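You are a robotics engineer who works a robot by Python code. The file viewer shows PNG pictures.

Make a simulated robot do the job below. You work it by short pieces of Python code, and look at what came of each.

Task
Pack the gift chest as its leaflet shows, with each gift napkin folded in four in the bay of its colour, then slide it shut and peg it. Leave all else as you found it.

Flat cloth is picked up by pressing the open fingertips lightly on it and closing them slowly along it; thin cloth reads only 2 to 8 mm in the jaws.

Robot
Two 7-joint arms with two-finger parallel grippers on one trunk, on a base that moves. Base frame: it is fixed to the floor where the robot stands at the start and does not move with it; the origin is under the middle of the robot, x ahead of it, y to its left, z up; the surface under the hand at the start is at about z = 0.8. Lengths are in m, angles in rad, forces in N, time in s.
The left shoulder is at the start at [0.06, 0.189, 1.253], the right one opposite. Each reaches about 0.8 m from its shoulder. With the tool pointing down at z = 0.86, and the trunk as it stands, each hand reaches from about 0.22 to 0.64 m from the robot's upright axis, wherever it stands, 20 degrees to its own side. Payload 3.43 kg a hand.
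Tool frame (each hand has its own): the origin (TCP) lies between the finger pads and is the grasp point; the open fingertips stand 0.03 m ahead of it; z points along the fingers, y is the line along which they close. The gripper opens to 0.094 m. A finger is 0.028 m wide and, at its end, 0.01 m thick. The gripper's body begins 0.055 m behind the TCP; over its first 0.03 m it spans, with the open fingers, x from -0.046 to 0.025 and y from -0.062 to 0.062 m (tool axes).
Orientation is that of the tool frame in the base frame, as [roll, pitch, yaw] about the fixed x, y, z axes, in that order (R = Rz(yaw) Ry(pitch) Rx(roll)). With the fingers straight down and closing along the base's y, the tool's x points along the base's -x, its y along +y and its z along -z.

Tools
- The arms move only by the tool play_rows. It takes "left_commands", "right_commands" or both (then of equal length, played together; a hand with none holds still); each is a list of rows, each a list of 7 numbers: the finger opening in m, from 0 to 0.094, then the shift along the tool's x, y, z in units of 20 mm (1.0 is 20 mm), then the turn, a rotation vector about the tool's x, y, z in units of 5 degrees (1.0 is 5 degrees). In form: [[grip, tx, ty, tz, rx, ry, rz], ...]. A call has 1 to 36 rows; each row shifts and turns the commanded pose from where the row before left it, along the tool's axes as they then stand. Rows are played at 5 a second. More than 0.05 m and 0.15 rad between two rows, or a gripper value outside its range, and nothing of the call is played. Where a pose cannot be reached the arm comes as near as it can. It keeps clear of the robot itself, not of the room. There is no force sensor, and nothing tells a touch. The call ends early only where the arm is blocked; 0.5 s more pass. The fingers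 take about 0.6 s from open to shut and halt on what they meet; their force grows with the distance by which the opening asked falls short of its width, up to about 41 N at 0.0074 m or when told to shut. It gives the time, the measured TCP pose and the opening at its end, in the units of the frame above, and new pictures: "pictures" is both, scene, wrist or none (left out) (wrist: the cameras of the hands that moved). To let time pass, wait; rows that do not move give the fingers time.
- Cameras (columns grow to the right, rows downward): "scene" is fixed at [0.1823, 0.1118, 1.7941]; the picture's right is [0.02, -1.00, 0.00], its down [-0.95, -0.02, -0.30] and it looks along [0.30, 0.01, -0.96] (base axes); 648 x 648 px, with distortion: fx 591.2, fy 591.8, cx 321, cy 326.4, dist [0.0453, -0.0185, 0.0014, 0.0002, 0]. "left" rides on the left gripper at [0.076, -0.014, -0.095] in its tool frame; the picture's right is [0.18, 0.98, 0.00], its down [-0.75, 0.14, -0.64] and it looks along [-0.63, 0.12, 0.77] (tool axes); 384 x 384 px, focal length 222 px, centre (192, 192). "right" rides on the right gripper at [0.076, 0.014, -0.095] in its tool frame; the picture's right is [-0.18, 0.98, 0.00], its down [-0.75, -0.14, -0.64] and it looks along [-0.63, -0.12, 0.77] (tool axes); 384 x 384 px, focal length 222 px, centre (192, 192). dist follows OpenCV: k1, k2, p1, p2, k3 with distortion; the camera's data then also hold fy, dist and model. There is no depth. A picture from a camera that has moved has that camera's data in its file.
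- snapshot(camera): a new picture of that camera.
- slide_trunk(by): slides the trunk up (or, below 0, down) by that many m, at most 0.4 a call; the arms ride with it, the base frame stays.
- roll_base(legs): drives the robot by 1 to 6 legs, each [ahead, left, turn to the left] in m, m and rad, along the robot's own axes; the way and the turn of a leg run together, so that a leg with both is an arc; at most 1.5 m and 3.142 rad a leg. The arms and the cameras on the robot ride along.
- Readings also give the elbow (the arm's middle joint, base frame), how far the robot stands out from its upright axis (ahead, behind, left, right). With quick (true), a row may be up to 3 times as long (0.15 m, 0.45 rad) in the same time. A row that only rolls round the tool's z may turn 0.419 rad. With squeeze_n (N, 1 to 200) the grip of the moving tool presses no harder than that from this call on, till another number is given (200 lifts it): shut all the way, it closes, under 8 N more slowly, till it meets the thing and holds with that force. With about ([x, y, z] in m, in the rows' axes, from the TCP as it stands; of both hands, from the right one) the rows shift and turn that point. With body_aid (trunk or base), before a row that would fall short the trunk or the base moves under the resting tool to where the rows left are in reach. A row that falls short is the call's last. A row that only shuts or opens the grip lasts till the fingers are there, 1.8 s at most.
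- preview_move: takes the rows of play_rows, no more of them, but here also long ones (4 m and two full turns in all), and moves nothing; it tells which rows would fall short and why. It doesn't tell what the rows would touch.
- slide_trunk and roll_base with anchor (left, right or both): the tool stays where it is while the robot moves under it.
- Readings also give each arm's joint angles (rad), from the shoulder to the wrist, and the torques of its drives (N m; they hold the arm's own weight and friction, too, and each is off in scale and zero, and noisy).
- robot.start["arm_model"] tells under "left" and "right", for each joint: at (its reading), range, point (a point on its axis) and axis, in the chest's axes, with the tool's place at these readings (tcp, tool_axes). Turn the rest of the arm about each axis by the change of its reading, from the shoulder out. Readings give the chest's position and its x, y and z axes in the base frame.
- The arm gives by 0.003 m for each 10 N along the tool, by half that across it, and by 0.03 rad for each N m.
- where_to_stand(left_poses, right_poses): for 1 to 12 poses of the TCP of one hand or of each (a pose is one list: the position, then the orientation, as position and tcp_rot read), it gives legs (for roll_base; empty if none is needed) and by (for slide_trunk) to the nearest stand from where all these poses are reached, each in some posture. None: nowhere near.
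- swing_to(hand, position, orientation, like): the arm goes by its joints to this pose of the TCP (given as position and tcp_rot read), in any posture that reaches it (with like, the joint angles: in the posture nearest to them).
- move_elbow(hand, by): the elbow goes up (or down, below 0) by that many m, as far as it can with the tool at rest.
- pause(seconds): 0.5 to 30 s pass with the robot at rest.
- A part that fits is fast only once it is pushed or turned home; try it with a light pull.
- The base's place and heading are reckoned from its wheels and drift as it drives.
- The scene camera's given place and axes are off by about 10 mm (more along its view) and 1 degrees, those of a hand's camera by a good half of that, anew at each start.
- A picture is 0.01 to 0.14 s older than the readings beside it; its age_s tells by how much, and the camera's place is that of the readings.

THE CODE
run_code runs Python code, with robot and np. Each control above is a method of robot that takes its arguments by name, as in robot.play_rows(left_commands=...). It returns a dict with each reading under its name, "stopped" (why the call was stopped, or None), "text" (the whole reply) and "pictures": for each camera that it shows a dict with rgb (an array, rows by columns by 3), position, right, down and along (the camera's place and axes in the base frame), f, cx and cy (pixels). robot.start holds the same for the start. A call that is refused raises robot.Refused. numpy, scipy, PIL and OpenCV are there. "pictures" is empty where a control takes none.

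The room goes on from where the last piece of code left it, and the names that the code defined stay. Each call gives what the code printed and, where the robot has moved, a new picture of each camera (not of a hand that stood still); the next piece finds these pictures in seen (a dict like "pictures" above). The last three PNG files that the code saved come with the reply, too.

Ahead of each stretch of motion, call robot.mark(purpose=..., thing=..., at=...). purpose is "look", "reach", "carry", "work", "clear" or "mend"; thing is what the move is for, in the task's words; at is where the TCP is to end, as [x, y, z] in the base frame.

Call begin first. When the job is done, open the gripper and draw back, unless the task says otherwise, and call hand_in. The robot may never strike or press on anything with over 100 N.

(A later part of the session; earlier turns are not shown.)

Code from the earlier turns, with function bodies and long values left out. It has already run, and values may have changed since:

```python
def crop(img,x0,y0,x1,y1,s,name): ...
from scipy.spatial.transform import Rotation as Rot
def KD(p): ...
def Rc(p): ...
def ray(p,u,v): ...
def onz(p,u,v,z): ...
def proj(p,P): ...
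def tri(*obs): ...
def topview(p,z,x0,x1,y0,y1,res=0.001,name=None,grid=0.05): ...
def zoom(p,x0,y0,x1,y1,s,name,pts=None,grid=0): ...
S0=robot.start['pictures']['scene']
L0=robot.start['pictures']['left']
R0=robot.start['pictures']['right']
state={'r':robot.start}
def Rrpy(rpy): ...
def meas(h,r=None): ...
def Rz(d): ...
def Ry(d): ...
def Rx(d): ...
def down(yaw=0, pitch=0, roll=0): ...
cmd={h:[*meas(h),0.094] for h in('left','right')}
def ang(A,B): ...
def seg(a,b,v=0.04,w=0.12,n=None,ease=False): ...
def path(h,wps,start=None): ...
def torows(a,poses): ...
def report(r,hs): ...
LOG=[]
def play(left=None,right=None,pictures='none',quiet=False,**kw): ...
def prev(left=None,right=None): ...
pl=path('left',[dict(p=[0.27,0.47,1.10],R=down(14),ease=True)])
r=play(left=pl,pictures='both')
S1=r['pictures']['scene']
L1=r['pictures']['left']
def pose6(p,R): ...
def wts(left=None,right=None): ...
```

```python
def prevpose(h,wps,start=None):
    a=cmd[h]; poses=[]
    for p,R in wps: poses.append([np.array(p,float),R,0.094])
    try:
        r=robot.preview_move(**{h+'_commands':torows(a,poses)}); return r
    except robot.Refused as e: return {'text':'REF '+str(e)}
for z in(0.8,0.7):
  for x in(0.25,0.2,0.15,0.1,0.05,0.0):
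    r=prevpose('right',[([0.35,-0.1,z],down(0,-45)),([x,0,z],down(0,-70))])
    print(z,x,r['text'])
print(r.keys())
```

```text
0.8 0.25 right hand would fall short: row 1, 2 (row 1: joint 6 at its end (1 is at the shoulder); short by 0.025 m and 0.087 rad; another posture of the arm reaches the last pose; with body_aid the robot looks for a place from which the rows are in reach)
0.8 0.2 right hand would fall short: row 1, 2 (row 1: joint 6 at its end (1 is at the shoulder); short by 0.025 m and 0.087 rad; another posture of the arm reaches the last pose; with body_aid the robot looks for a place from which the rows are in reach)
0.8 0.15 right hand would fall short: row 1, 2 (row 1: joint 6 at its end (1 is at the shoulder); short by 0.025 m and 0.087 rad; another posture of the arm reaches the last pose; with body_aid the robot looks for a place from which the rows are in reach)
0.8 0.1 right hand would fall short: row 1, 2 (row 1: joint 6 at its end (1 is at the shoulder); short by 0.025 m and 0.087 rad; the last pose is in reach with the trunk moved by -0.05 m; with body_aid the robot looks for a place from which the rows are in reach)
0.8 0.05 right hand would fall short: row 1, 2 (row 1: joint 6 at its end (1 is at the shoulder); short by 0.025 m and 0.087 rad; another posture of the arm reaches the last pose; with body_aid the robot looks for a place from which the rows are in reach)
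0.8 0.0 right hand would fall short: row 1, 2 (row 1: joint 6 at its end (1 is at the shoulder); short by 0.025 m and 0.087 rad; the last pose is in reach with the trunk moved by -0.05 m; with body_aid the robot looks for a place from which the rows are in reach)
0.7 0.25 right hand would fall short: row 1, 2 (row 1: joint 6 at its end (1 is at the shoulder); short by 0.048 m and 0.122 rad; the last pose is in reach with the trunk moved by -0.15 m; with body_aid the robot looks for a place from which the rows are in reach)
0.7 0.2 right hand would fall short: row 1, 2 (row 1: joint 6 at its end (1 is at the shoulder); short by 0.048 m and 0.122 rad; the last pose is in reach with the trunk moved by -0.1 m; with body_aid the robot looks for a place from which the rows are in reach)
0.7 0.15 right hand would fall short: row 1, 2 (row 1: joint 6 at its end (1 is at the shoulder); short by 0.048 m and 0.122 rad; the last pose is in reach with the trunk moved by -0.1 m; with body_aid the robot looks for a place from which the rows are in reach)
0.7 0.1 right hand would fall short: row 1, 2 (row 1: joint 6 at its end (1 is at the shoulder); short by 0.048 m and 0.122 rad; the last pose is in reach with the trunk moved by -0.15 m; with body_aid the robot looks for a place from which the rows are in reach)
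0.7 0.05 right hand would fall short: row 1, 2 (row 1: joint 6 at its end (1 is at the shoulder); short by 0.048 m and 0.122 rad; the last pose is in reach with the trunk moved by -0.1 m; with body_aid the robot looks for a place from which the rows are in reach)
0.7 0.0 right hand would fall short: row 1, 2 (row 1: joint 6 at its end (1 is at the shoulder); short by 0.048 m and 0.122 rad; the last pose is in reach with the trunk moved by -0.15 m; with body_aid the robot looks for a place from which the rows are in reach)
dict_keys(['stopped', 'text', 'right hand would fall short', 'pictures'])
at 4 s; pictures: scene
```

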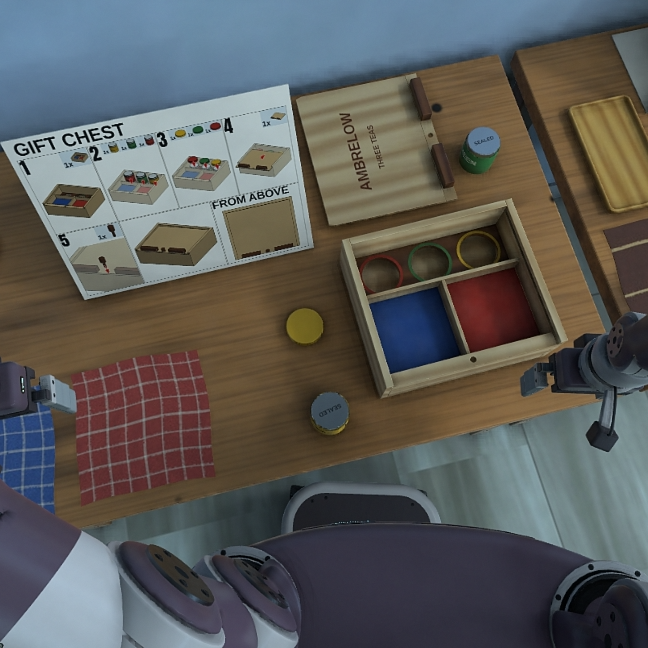

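```python
from scipy.optimize import least_squares
AM=robot.start['arm_model']
def chestT(r=None):
    r=r or state['r']; return np.array(r['chest position'],float),np.array(r['chest axes'],float).T
def fk(h,q,ch=None,allp=False):
    m=AM[h];R=np.eye(3);t=np.zeros(3);pts=[]
    for i in range(7):
        a=np.array(m['axis'][i]);a=a/np.linalg.norm(a);p=np.array(m['point'][i])
        pts.append(R@p+t)
        Ri=Rot.from_rotvec(a*(q[i]-m['at'][i])).as_matrix()
        t=R@(p-Ri@p)+t;R=R@Ri
    P=R@np.array(m['tcp'])+t; Rt=R@np.array(m['tool_axes']).T
    cp,cR=ch or chestT()
    if allp: return cp+cR@P,cR@Rt,[cp+cR@x for x in pts]
    return cp+cR@P,cR@Rt
def ik(h,p,R,q0=None,ch=None,margin=0.03):
    q0=np.array(state['r'][h+'_joint angles'] if q0 is None else q0,float)
    rg=np.array(AM[h]['range']);lo=rg[:,0]+margin;hi=rg[:,1]-margin
    def f(q):
        P,Rt=fk(h,q,ch); return np.r_[P-p,0.2*Rot.from_matrix(Rt@R.T).as_rotvec(),1e-4*(q-q0)]
    s=least_squares(f,np.clip(q0,lo+1e-6,hi-1e-6),bounds=(lo,hi))
    return s.x,np.linalg.norm(s.fun[:6])
for h in('left','right'): print(fk(h,state['r'][h+'_joint angles'])[0],meas(h)[0])
def short(t):
    i=t.find(';');return t[:20]+' | '+t[t.find('rad;')+4:t.find('with body')] if 'short' in t else t
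for z in(0.8,):
  for x in(0.0,-0.03,-0.06,-0.09,-0.12,-0.15):
    r=prevpose('right',[([0.3,-0.2,z+0.02],down(0,0)),([0.1,-0.2,z],down(45,0,0)),([x,-0.2,z],down(90,30)),([x,0,z],down(90,45))])
    print(z,x,r['text'])
```

```text
[0.2673 0.4714 1.1036] [0.2687 0.4705 1.1028]
[ 0.3405 -0.2321  0.9944] [ 0.3409 -0.2334  0.9931]
0.8 0.0 right hand would fall short: row 2, 3, 4 (row 2: the arm would meet the robot's body; short by 0.053 m and 0.209 rad; another posture of the arm reaches the last pose; with body_aid the robot looks for a place from which the rows are in reach)
0.8 -0.03 right hand would fall short: row 2, 3, 4 (row 2: the arm would meet the robot's body; short by 0.053 m and 0.209 rad; no clear posture reaches the last pose from here; it does with the base -0.071 m ahead and 0.071 to the left; it does with the tool turned by [-0.192, 0.122, 0.122] rad about the base axes; with body_aid the robot looks for a place from which the rows are in reach)
0.8 -0.06 right hand would fall short: row 2, 3, 4 (row 2: the arm would meet the robot's body; short by 0.053 m and 0.209 rad; no clear posture reaches the last pose from here; it does with the base -0.1 m ahead and 0.0 to the left; with body_aid the robot looks for a place from which the rows are in reach)
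0.8 -0.09 right hand would fall short: row 2, 3, 4 (row 2: the arm would meet the robot's body; short by 0.053 m and 0.209 rad; no clear posture reaches the last pose from here; it does with the base -0.1 m ahead and 0.0 to the left; with body_aid the robot looks for a place from which the rows are in reach)
0.8 -0.12 right hand would fall short: row 2, 3, 4 (row 2: the arm would meet the robot's body; short by 0.053 m and 0.209 rad; no clear posture reaches the last pose from here; it does with the base -0.141 m ahead and 0.141 to the left; with body_aid the robot looks for a place from which the rows are in reach)
0.8 -0.15 right hand would fall short: row 2, 3, 4 (row 2: the arm would meet the robot's body; short by 0.053 m and 0.209 rad; no clear posture reaches the last pose from here; it does with the base -0.141 m ahead and 0.141 to the left; with body_aid the robot looks for a place from which the rows are in reach)
at 4 s; pictures: scene
```

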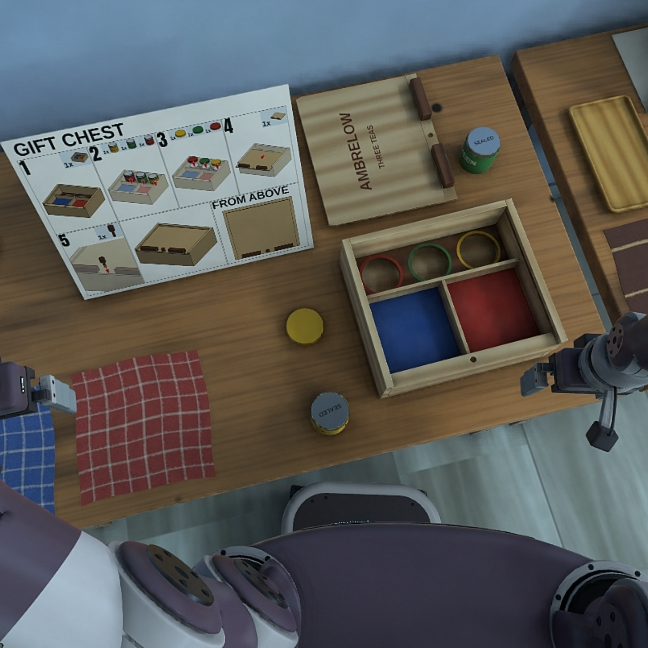

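```python
def basepose(r=None):
    return np.array((r or state['r'])['robot x, y, heading'],float)
def leg_to(x,y,hd):
    b=basepose(); th=hd-b[2]; d=np.array([x,y])-b[:2]
    a=-(b[2]+th/2); v=np.array([[np.cos(a),-np.sin(a)],[np.sin(a),np.cos(a)]])@d
    if abs(th)>1e-6: v=v*(th/2)/np.sin(th/2)
    return [float(v[0]),float(v[1]),float(th)]
def resync(r):
    state['r']=r
    for h in cmd: cmd[h]=[*meas(h,r),cmd[h][2]]
def drive(legs,**kw):
    r=robot.roll_base(legs=legs,**kw); resync(r); LOG.append(r); report(r,['left','right']); return r
TH=np.radians(14.5); NV=np.array([np.cos(TH),np.sin(TH),0]); TV=np.array([-np.sin(TH),np.cos(TH),0]); ZV=np.array([0,0,1.])
def W(n,t,z=0): return NV*n+TV*t+ZV*z
def NT(p): p=np.array(p); return np.stack([p@NV,p@TV,p[...,2]],-1)
B=W(-0.01,0.45)
lg=leg_to(B[0],B[1],TH);print(lg)
robot.mark(purpose='reach',thing='gift napkins',at=list(W(0.33,0.22,0.99)))
r=drive([lg])
S2=r['pictures']['scene'];print({a:b for a,b in S2.items() if a!='rgb'})
```

```text
[-0.06627849035550505, 0.4463538946331159, 0.2530727415391778]
left p [0.0212 0.9384 1.1019] rpy [ 3.139  0.001 -2.646] w 0.094 err mm [0. 0. 0.] deg [0. 0. 0.]
   q [0.934, 0.274, 0.375, 1.89, 0.0, 0.597, -0.691] tau [-0.75, -9.84, -8.51, -2.66, 0.04, -0.08, -0.02]
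right p [0.2646 0.2758 0.9922] rpy [-3.14  0.   -2.89] w 0.0941 err mm [0. 0. 0.] deg [0. 0. 0.]
   q [0.155, 0.473, 0.443, 2.112, 0.002, 0.113, -0.157] tau [-0.71, -8.27, -7.5, -2.84, -0.19, -0.09, -0.02]
t 6.9 stopped None trunk [-0.825, 0.165] base [-0.1257, 0.4162, 0.252]
{'position': array([0.1823, 0.1118, 1.7941]), 'right': array([ 0.0238, -0.9997,  0.    ]), 'down': array([-0.955 , -0.0228, -0.2958]), 'along': array([ 0.2957,  0.007 , -0.9553]), 'f': 591.2, 'cx': 321.0, 'cy': 326.4, 'fy': 591.8, 'dist': array([ 0.0453, -0.0185,  0.0014,  0.0002,  0.    ]), 'model': 'radial', 'age_s': 0.09}
at 7 s; pictures: scene, right, left
```

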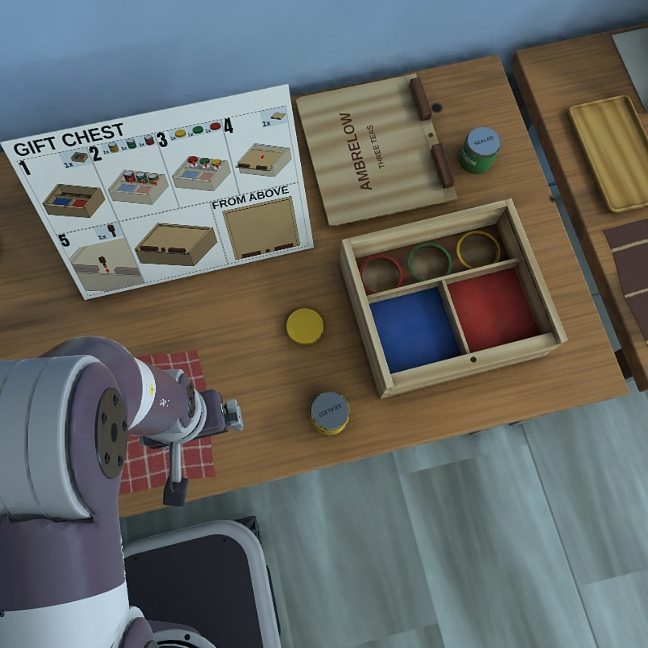

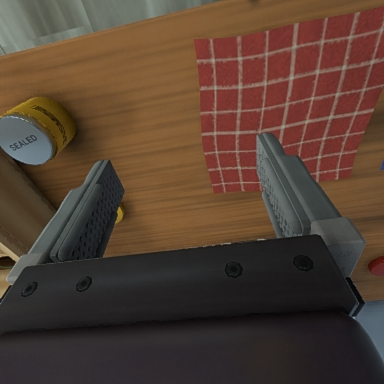

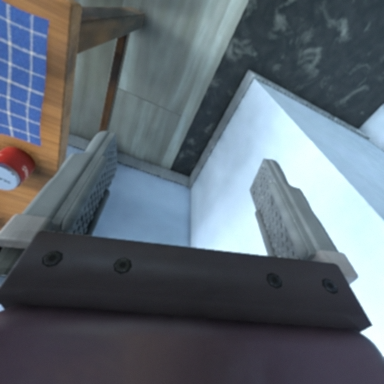

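```python
R2=seen['right'];L2=seen['left']
def tview(p,z,n0,n1,t0,t1,res=0.001,name=None,grid=0.05):
    Rt=np.array([NV,TV,ZV])
    q=dict(p)
    for k in('position','right','down','along'): q[k]=Rt@np.array(p[k])
    return topview(q,z,n0,n1,t0,t1,res,name,grid)
tview(R2,0.8,0.2,1.05,-0.3,0.8,0.001,'a.png')
tview(L2,0.8,0.2,1.05,0.3,1.0,0.001,'b.png')
tview(S2,0.8,0.2,1.05,-0.6,0.55,0.001,'c.png')
```

```text
at 7 s; pictures: a.png, b.png, c.png
```

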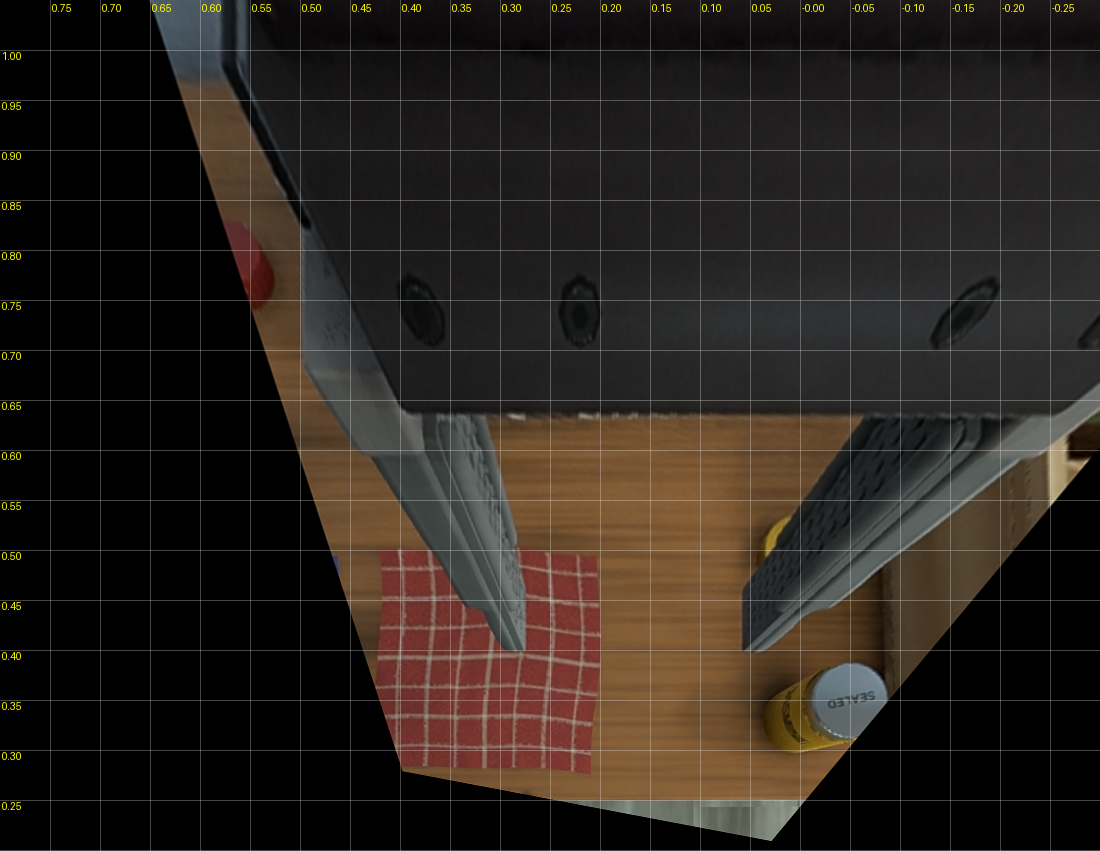

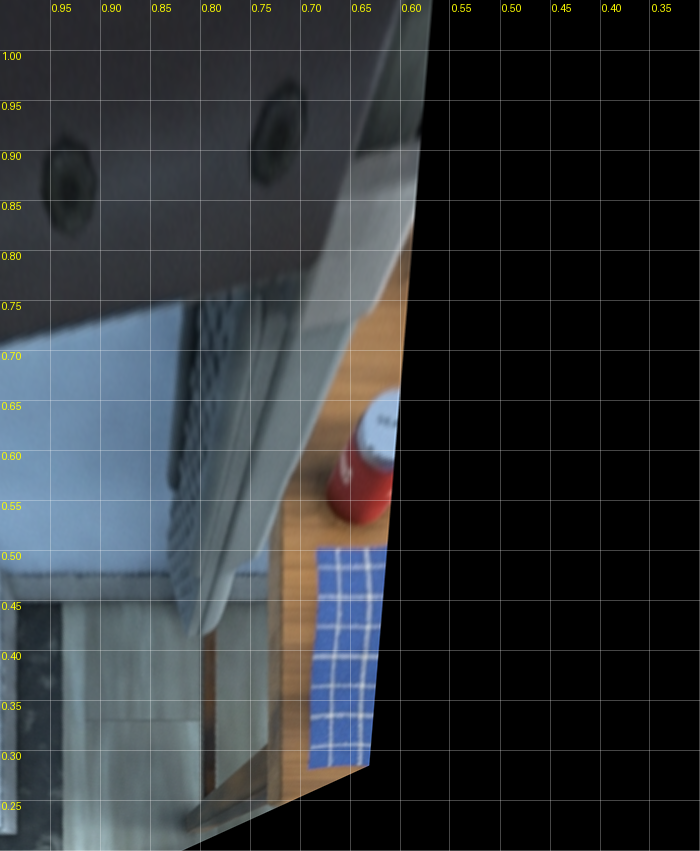

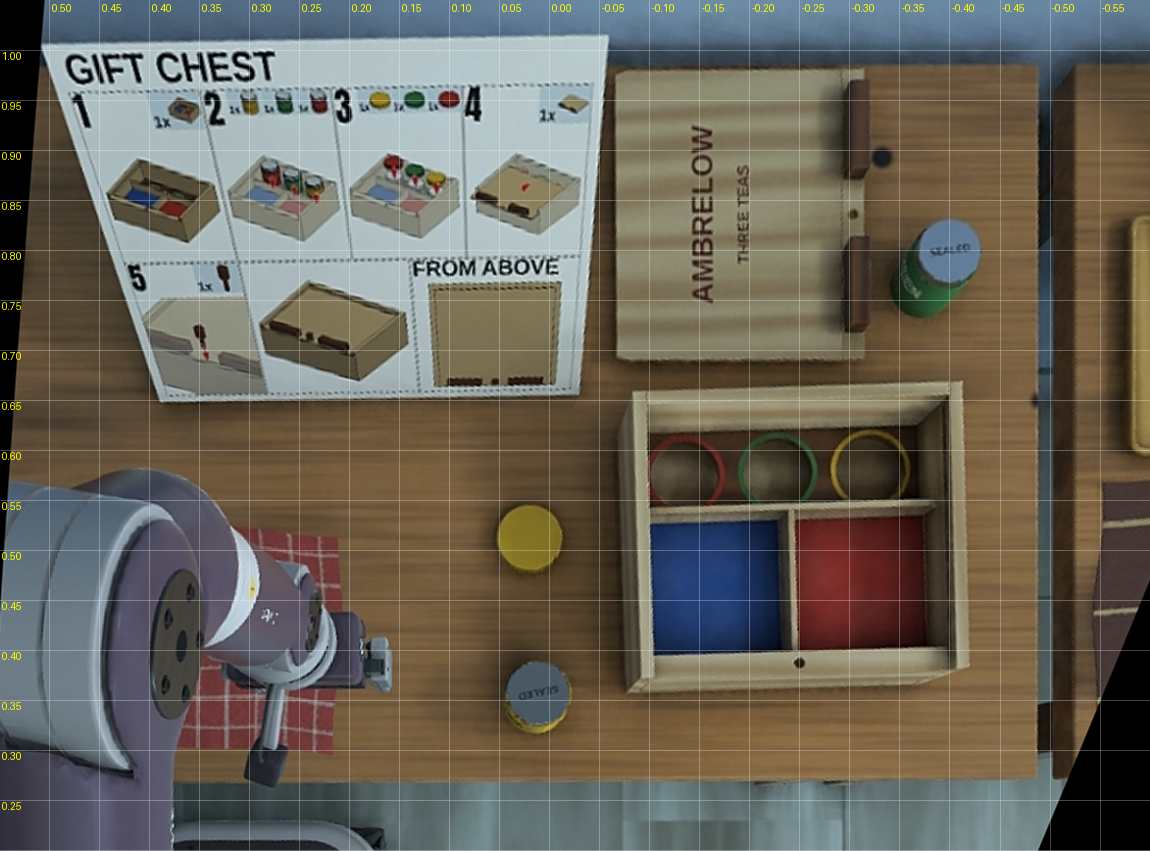

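```python
zoom(S2,430,370,648,470,6,'a.png',grid=20)
zoom(R0,0,0,384,300,3.5,'b.png',grid=20)
zoom(L2,0,0,200,250,5,'c.png',grid=20)
```

```text
at 7 s; pictures: a.png, b.png, c.png
```

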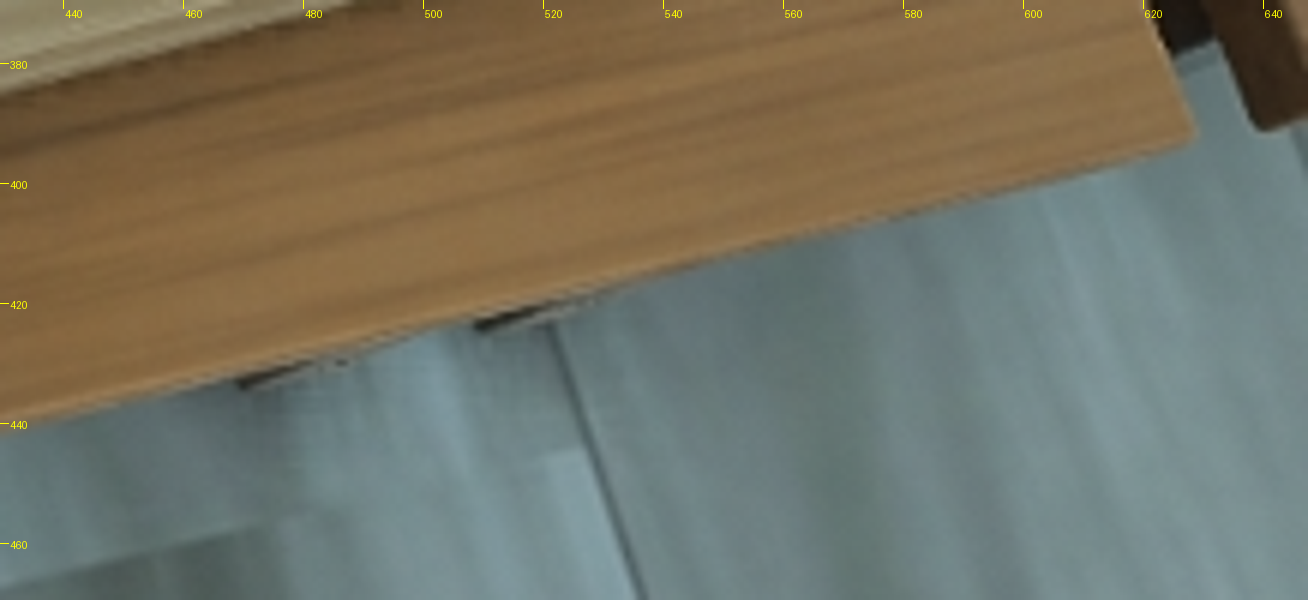

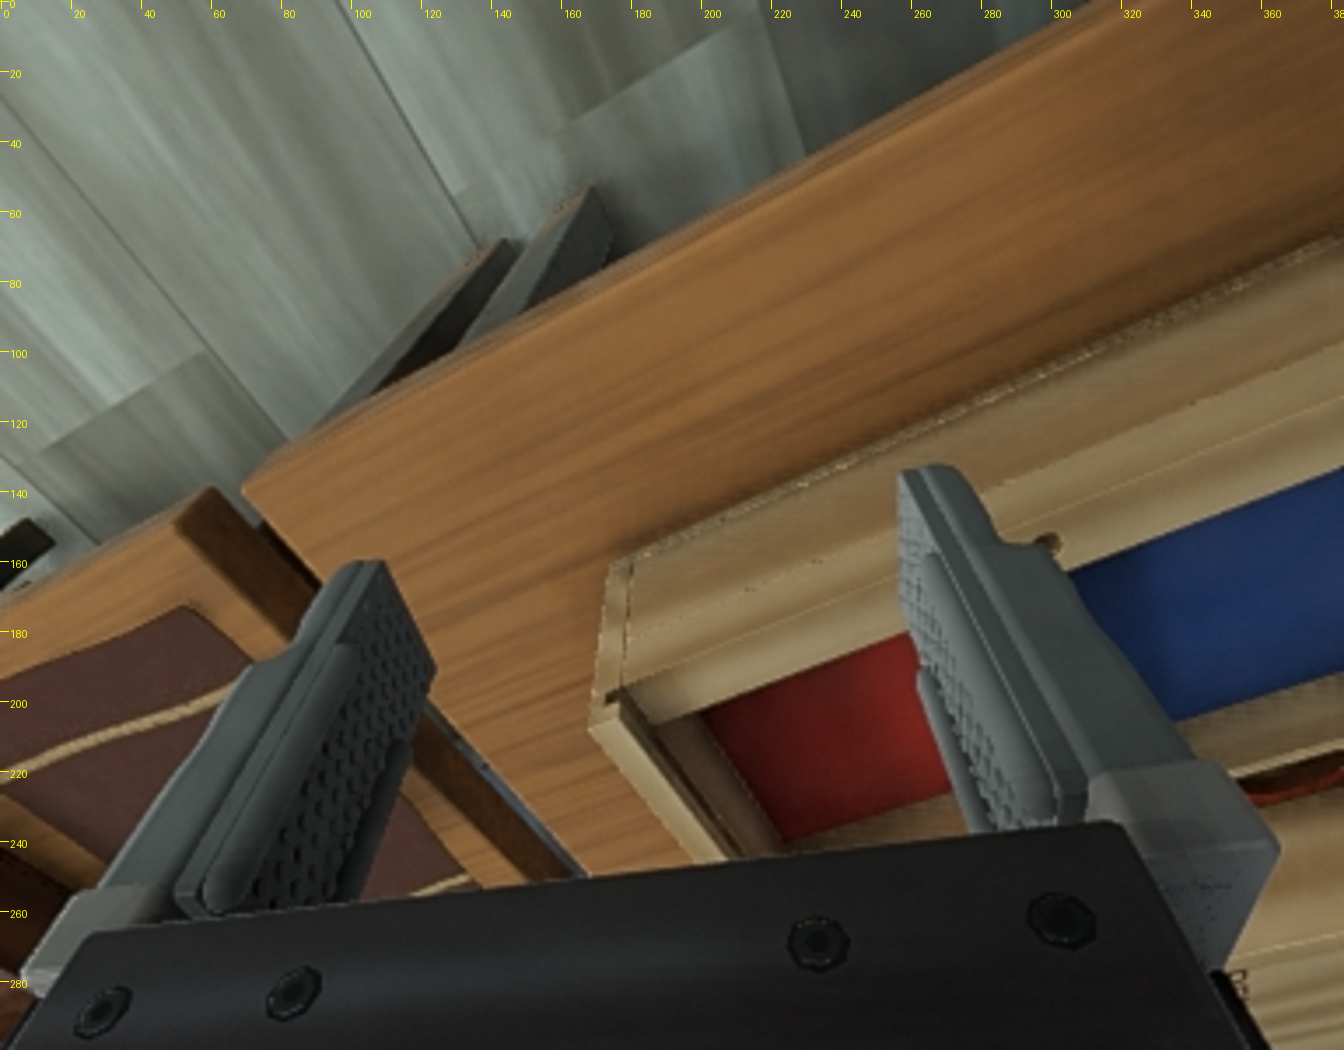

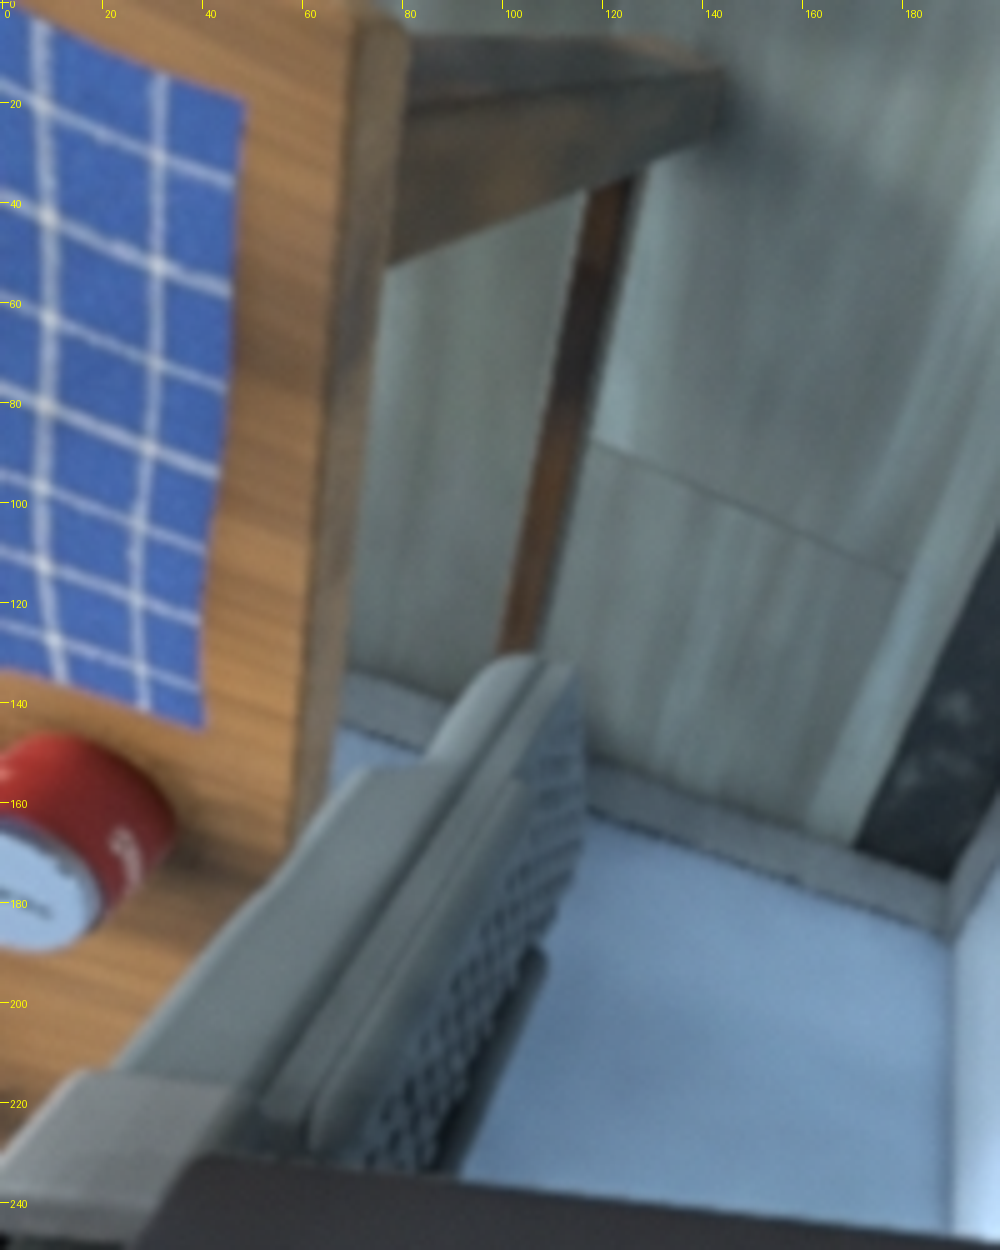

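```python
THD=np.degrees(TH)
def D(yaw=0,pitch=0,roll=0): return down(THD+yaw,pitch,roll)
pl=path('left',[dict(p=W(0.42,0.68,1.04),R=D(-18,22),ease=True)])
prev(left=pl)
robot.mark(purpose='reach',thing='red gift napkin',at=list(W(0.39,0.385,0.83)))
r=play(left=pl,pictures='wrist')
L3=r['pictures']['left']
zoom(L3,0,0,384,300,3.5,'a.png',grid=20)
tview(L3,0.8,0.2,1.05,0.0,0.8,0.001,'b.png')
```

```text
every row is in reach
left p [0.2355 0.7623 1.0391] rpy [-3.14   0.381  3.083] w 0.094 err mm [-0.9 -1.2 -0.9] deg [-0.07  0.18  0.11]
   q [0.269, 0.03, 1.038, 1.621, 1.028, 0.243, -1.56] tau [-0.42, -8.19, -9.42, -2.64, 0.11, -0.08, -0.04]
t 9.9 stopped None trunk [-0.825, 0.165] base [-0.1256, 0.4161, 0.252]
at 10 s; pictures: scene, left, a.png, b.png
```

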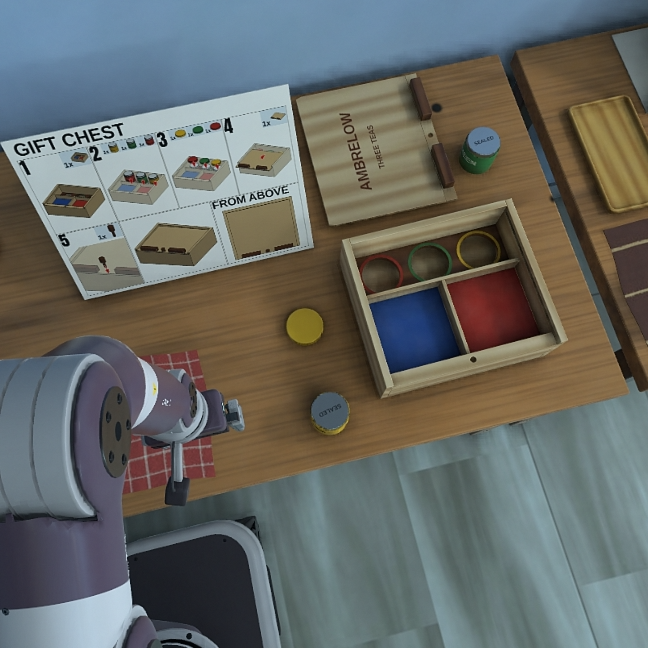

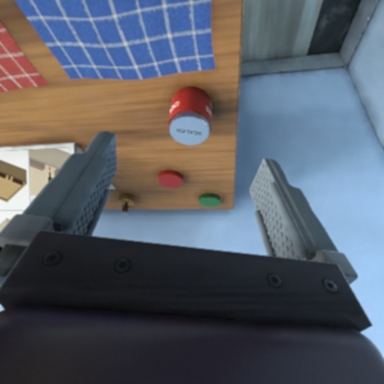

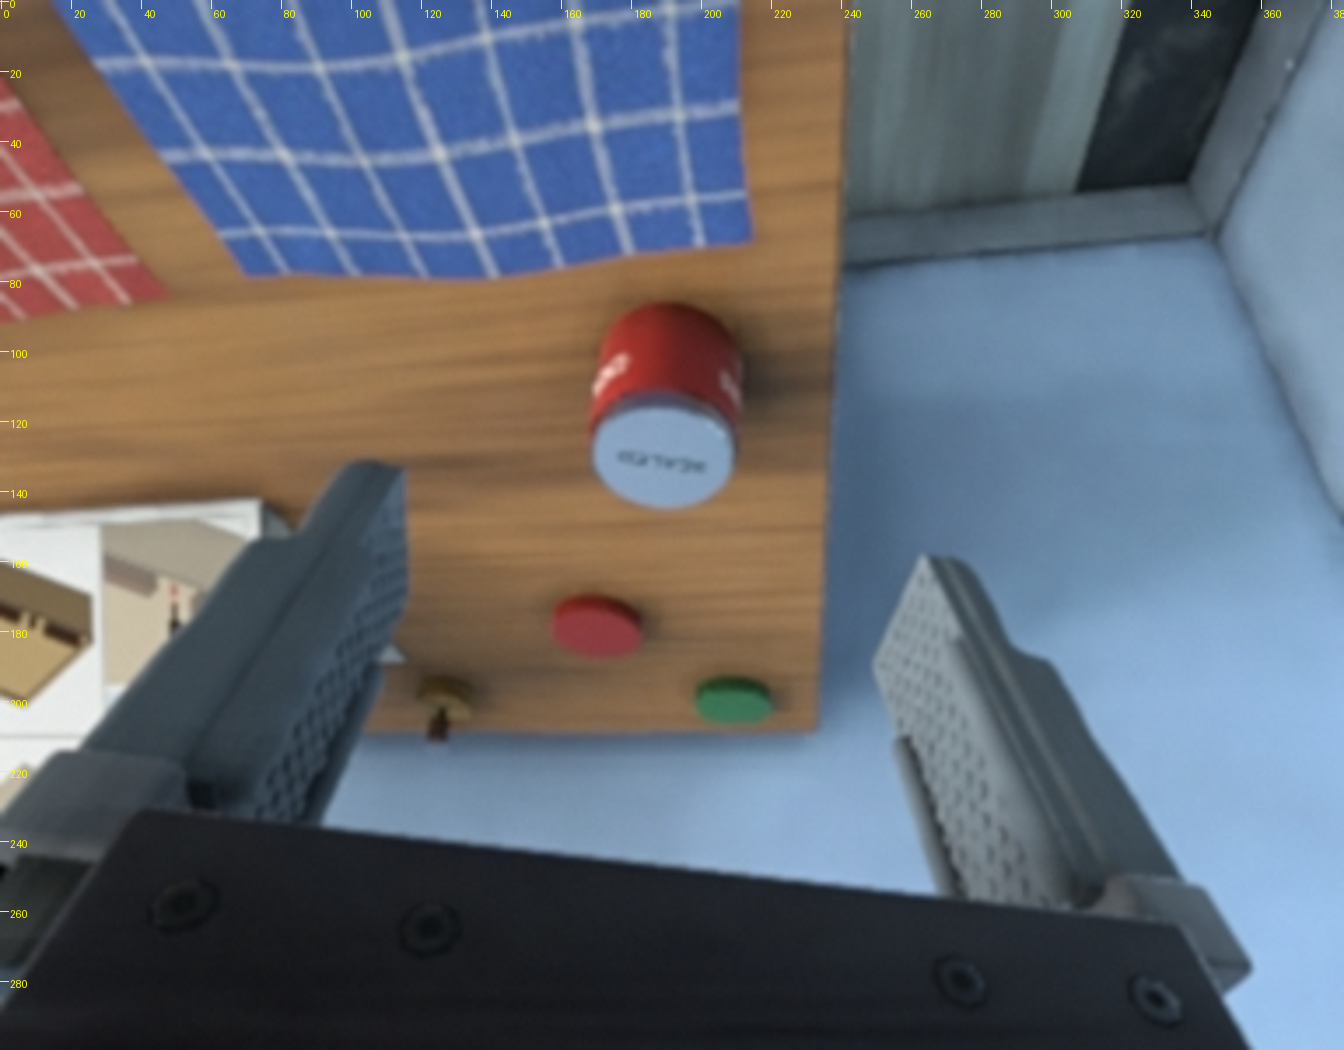

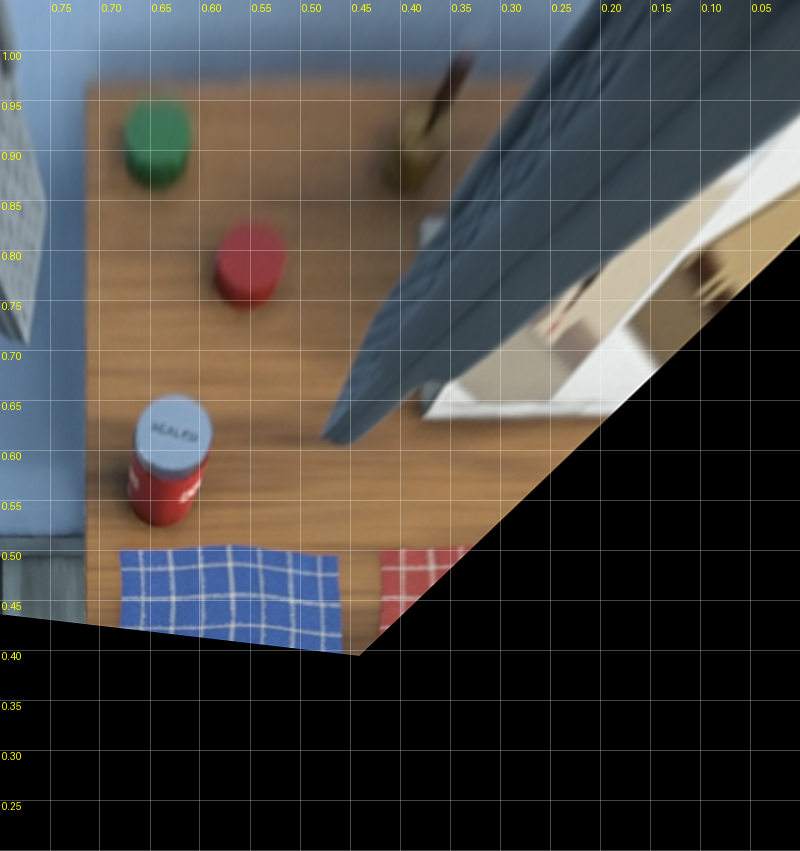

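```python
pl=path('left',[dict(p=W(0.39,0.388,0.92),R=D(-90),g=0.06,ease=True,w=0.14)])
pr=path('right',[dict(p=W(0.39,0.238,0.92),R=D(90),g=0.06,ease=True,n=len(pl))])
print(len(pl))
r=prev(left=pl,right=pr)
if 'every row' in r['text']:
    robot.mark(purpose='reach',thing='red gift napkin',at=list(W(0.39,0.388,0.83)))
    r=play(left=pl,right=pr,pictures='both')
    L4=r['pictures']['left'];R4=r['pictures']['right'];S4=r['pictures']['scene']
    tview(L4,0.8,0.24,0.56,0.15,0.48,0.0004,'a.png')
    tview(R4,0.8,0.24,0.56,0.15,0.48,0.0004,'b.png')
```

```text
13
every row is in reach
Traceback (most recent call last):
  File "code13", line 8, in <module>
    r=play(left=pl,right=pr,pictures='both')
  File "code3", line 55, in play
    r=robot.play_rows(pictures=pictures if j==n else 'none',**a,**kw)
Refused: row 7 steps farther than a row can; nothing moved
at 10 s; pictures: scene
```

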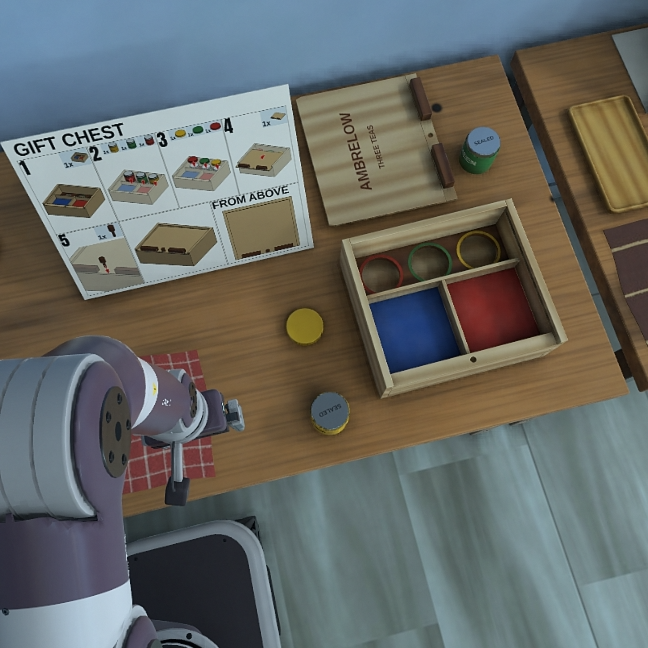

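```python
pl=path('left',[dict(p=W(0.39,0.388,0.92),R=D(-90),g=0.06,ease=True,n=15)])
pr=path('right',[dict(p=W(0.39,0.238,0.92),R=D(90),g=0.06,ease=True,n=15)])
r=play(left=pl,right=pr,pictures='both')
L4=r['pictures']['left'];R4=r['pictures']['right'];S4=r['pictures']['scene']
tview(L4,0.8,0.24,0.56,0.15,0.48,0.0004,'a.png')
tview(R4,0.8,0.24,0.56,0.15,0.48,0.0004,'b.png')
```

```text
left p [0.2787 0.4716 0.9213] rpy [ 3.136 -0.002  1.826] w 0.0597 err mm [-1.7 -1.7  1.3] deg [ 0.19 -0.28  0.12]
   q [-0.6, 1.012, 0.147, 1.662, -0.016, 0.318, -0.953] tau [-0.53, -14.0, -8.62, -1.64, 0.02, -0.1, -0.02]
right p [0.3181 0.3261 0.9205] rpy [ 3.139  0.002 -1.318] w 0.0596 err mm [ 0.1 -2.   0.5] deg [ 0.07  0.17 -0.02]
   q [0.017, 0.75, 0.501, 1.745, 0.024, 0.147, -1.614] tau [-0.96, -10.21, -8.22, -2.62, -0.18, -0.1, 0.0]
t 14.3 stopped None trunk [-0.825, 0.165] base [-0.1256, 0.4161, 0.252]
at 14 s; pictures: scene, right, left, a.png, b.png
```

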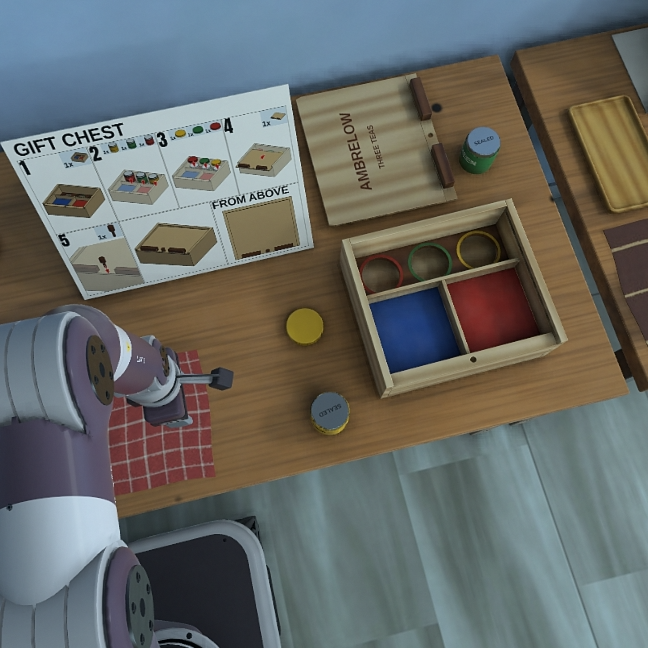

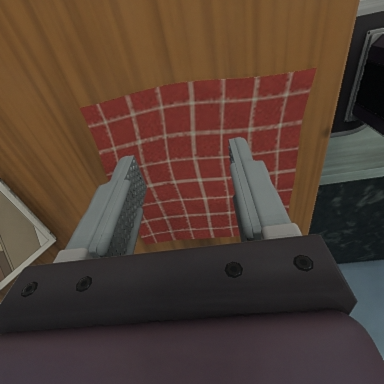

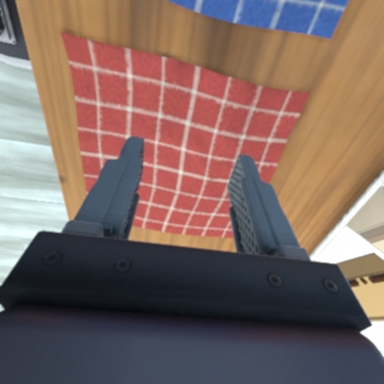

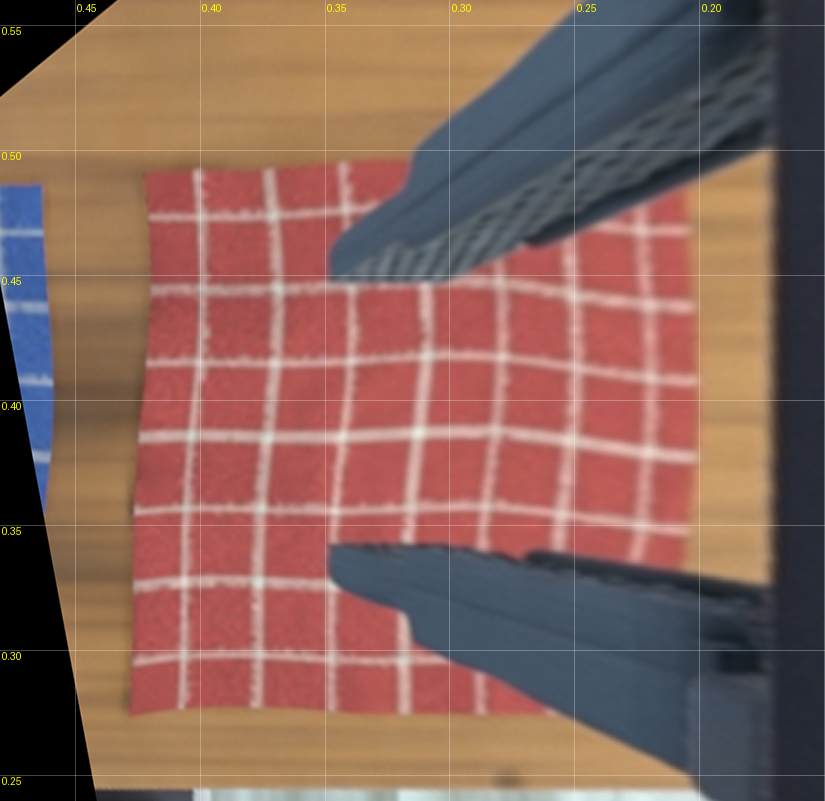

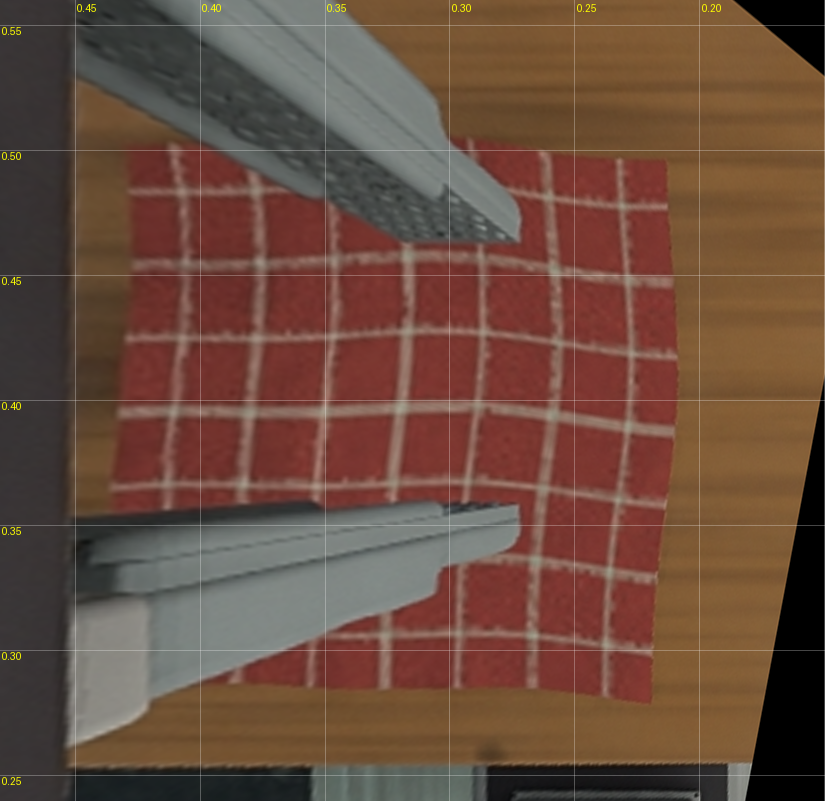

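```python
from scipy import ndimage as ndi
IM={}
def reg(name,p,cam,stand): IM[name]=dict(p=p,cam=cam,stand=stand)
for nm,p,c,s in [('S0',S0,'S',0),('S1',S1,'S',0),('L0',L0,'L',0),('R0',R0,'R',0),('L1',L1,'L',0),('L2',L2,'L',1),('R2',R2,'R',1),('L3',L3,'L',1),('L4',L4,'L',1),('R4',R4,'R',1)]: reg(nm,p,c,s)
CAL={'S':np.zeros(6),'L':np.zeros(6),'R':np.zeros(6)}
STAND={0:np.zeros(3),1:np.zeros(3)}; SC={0:np.zeros(2),1:np.array([-0.1256,0.4161])}
def corr(p,cam,stand=None,cal=None,st=None,dn=None):
    # corrected camera; stand=None keeps it in the present odometry frame (hand cameras)
    cal=CAL[cam] if cal is None else cal
    if dn is not None: cal=cal+dn
    R=Rc(p);o=np.array(p['position'],float)+R@cal[3:];R=R@Rot.from_rotvec(cal[:3]).as_matrix()
    if cam!='S' and stand is not None:
        s=STAND[stand] if st is None else st
        A=Rz(np.degrees(s[2]));c=np.r_[SC[stand],0]
        o=A@(o-c)+c+np.r_[s[:2],0];R=A@R
    q=dict(p);q['position']=o;q['right'],q['down'],q['along']=R.T
    return q
def C(name): i=IM[name]; return corr(i['p'],i['cam'],i['stand'])
def crossings(p,z,n0,n1,t0,t1,col):
    res=0.0005
    im=tview(p,z,n0,n1,t0,t1,res,None,0).astype(float)
    a=im[...,0] if col=='red' else im[...,2]; b=im[...,1] if col=='red' else im[...,0]
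    wn=b/(a+1)
    iscol=(wn<0.62)&(a>40)
    if col=='red': iscol&=(np.abs(im[...,1]-im[...,2])<0.16*a)
    g=ndi.gaussian_filter(b,1.5)
    h=ndi.gaussian_filter(b,(2.5,10),order=(2,0));v=ndi.gaussian_filter(b,(10,2.5),order=(0,2))
    sc=np.sqrt(np.maximum(-h,0)*np.maximum(-v,0))
    mx=(sc==ndi.maximum_filter(sc,30))&(sc>0.15*sc.max())
    out=[]
    for r_,c_ in zip(*np.nonzero(mx)):
        if min(r_,c_)<26 or r_>im.shape[0]-27 or c_>im.shape[1]-27: continue
        ok=all(iscol[r_+dr-6:r_+dr+7,c_+dc-6:c_+dc+7].mean()>0.85 for dr in(-18,18) for dc in(-18,18))
        if not ok: continue
        hh=-h[r_-6:r_+7,c_];vv=-v[r_,c_-6:c_+7];k=np.clip(hh.argmax(),1,11);l=np.clip(vv.argmax(),1,11)
        sub=lambda y,k:k+0.5*(y[k-1]-y[k+1])/(y[k-1]-2*y[k]+y[k+1])
        rr=r_-6+sub(hh,k);cc=c_-6+sub(vv,l)
        out.append(W(n1-rr*res,t1-cc*res,z))
    return np.array(out).reshape(-1,3)
OBS={}
def addgrid(name,col,c,z=0.8):
    p=C(name);P=crossings(p,z,c[0]-0.13,c[0]+0.13,c[1]-0.13,c[1]+0.13,col)
    if len(P)==0: print(name,col,0);return
    uv=proj(p,P);nt=NT(P);f=(nt[:,:2]-c)/0.0297
    off=np.angle(np.exp(2j*np.pi*f).mean(0))/2/np.pi
    idx=np.round(f-off).astype(int);k=0
    for i,u in zip(idx,uv):
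        if abs(i).max()<=3 and 3<u.min() and u.max()<p['rgb'].shape[0]-4: OBS[(name,'%s%d_%d'%(col,*i))]=u;k+=1
    print(name,col,k,'off mm',off*29.7,idx.min(0),idx.max(0))
for nm in('L1','L4','R4','R2','L3','L0'): addgrid(nm,'red',np.array([0.39,0.315]))
addgrid('S1','red',np.array([0.408,0.328]))
for nm in('L1','L2','L3'): addgrid(nm,'blue',np.array([0.39,0.573]))
addgrid('S0','blue',np.array([0.408,0.585]))
```

```text
L1 red 45 off mm [3.1583 3.8694] [-3 -3] [3 3]
L4 red 34 off mm [-4.7765 -2.504 ] [-3 -3] [3 3]
R4 red 31 off mm [4.1173 4.3789] [-3 -3] [3 3]
R2 red 47 off mm [ 1.6945 -2.5853] [-3 -3] [3 3]
L3 red 1 off mm [ 2.9596 -6.3859] [3 3] [3 3]
L0 red 3 off mm [-2.4282 -1.832 ] [ 1 -3] [ 3 -3]
S1 red 55 off mm [ 3.6536 -8.2343] [-3 -3] [3 3]
L1 blue 58 off mm [-0.3254  5.182 ] [-3 -3] [3 3]
L2 blue 15 off mm [4.1263 2.2356] [-3  2] [3 3]
L3 blue 22 off mm [ 2.6203 -4.3244] [ 1 -3] [3 3]
S0 blue 34 off mm [ 0.8708 -7.0519] [-3 -3] [ 3 -1]
at 14 s; pictures: none, as the robot has not moved
```

```python
def crossings(p,z,n0,n1,t0,t1,col):
    res=0.0005
    im=tview(p,z,n0,n1,t0,t1,res,None,0).astype(float)
    a=im[...,0] if col=='red' else im[...,2]; b=im[...,1] if col=='red' else im[...,0]
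    a=ndi.gaussian_filter(a,1);bb=ndi.gaussian_filter(b,1)
    wn=bb/(a+1)
    iscol=(wn<0.62)&(a>40)
    if col=='red': iscol&=(np.abs(im[...,1]-im[...,2])<0.16*a)
    h=ndi.gaussian_filter(b,(3.5,10),order=(2,0));v=ndi.gaussian_filter(b,(10,3.5),order=(0,2))
    sc=np.minimum(np.maximum(-h,0),np.maximum(-v,0))
    mx=(sc==ndi.maximum_filter(sc,41))&(sc>0)
    out=[];ss=[]
    for r_,c_ in zip(*np.nonzero(mx)):
        if min(r_,c_)<26 or r_>im.shape[0]-27 or c_>im.shape[1]-27: continue
        ok=all(iscol[r_+dr-5:r_+dr+6,c_+dc-5:c_+dc+6].mean()>0.9 for dr in(-18,18) for dc in(-18,18))
        if not ok: continue
        hh=-h[r_-6:r_+7,c_];vv=-v[r_,c_-6:c_+7];k=np.clip(hh.argmax(),1,11);l=np.clip(vv.argmax(),1,11)
        sub=lambda y,k:k+0.5*(y[k-1]-y[k+1])/(y[k-1]-2*y[k]+y[k+1])
        rr=r_-6+sub(hh,k);cc=c_-6+sub(vv,l)
        out.append(W(n1-rr*res,t1-cc*res,z));ss.append(sc[r_,c_])
    out=np.array(out).reshape(-1,3);ss=np.array(ss)
    return out[ss>0.4*np.median(ss)] if len(ss) else out
OBS={}
for nm in('L1','L4','R4','R2','L3','L0'): addgrid(nm,'red',np.array([0.39,0.315]))
addgrid('S1','red',np.array([0.408,0.325]))
for nm in('L1','L2','L3'): addgrid(nm,'blue',np.array([0.39,0.573]))
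addgrid('S0','blue',np.array([0.408,0.582]))
def showobs(nm,box,s,fn): zoom(IM[nm]['p'],*box,s,fn,pts=np.array([u for (a,b),u in OBS.items() if a==nm]),grid=20)
showobs('S0',(0,330,230,530),5,'a.png');showobs('S1',(0,330,230,530),5,'b.png');showobs('L1',(60,0,384,180),4,'c.png')
```

```text
L1 red 42 off mm [3.2205 3.753 ] [-3 -3] [3 3]
L4 red 32 off mm [-4.8252 -2.1757] [-3 -3] [3 3]
R4 red 27 off mm [4.0555 4.2733] [-3 -3] [3 3]
R2 red 36 off mm [ 1.8503 -2.9604] [-3 -3] [3 3]
L3 red 1 off mm [ 3.0007 -6.4449] [3 3] [3 3]
L0 red 3 off mm [-2.4268 -1.8671] [ 1 -3] [ 3 -3]
S1 red 49 off mm [ 3.8594 -5.58  ] [-3 -3] [3 3]
L1 blue 48 off mm [-0.3995  4.8863] [-3 -3] [3 3]
L2 blue 13 off mm [4.1502 2.959 ] [-3  2] [3 3]
L3 blue 18 off mm [ 2.6781 -4.4807] [ 1 -3] [3 3]
S0 blue 14 off mm [-0.3481 -5.7778] [-3 -3] [ 3 -2]
at 14 s; pictures: a.png, b.png, c.png
```

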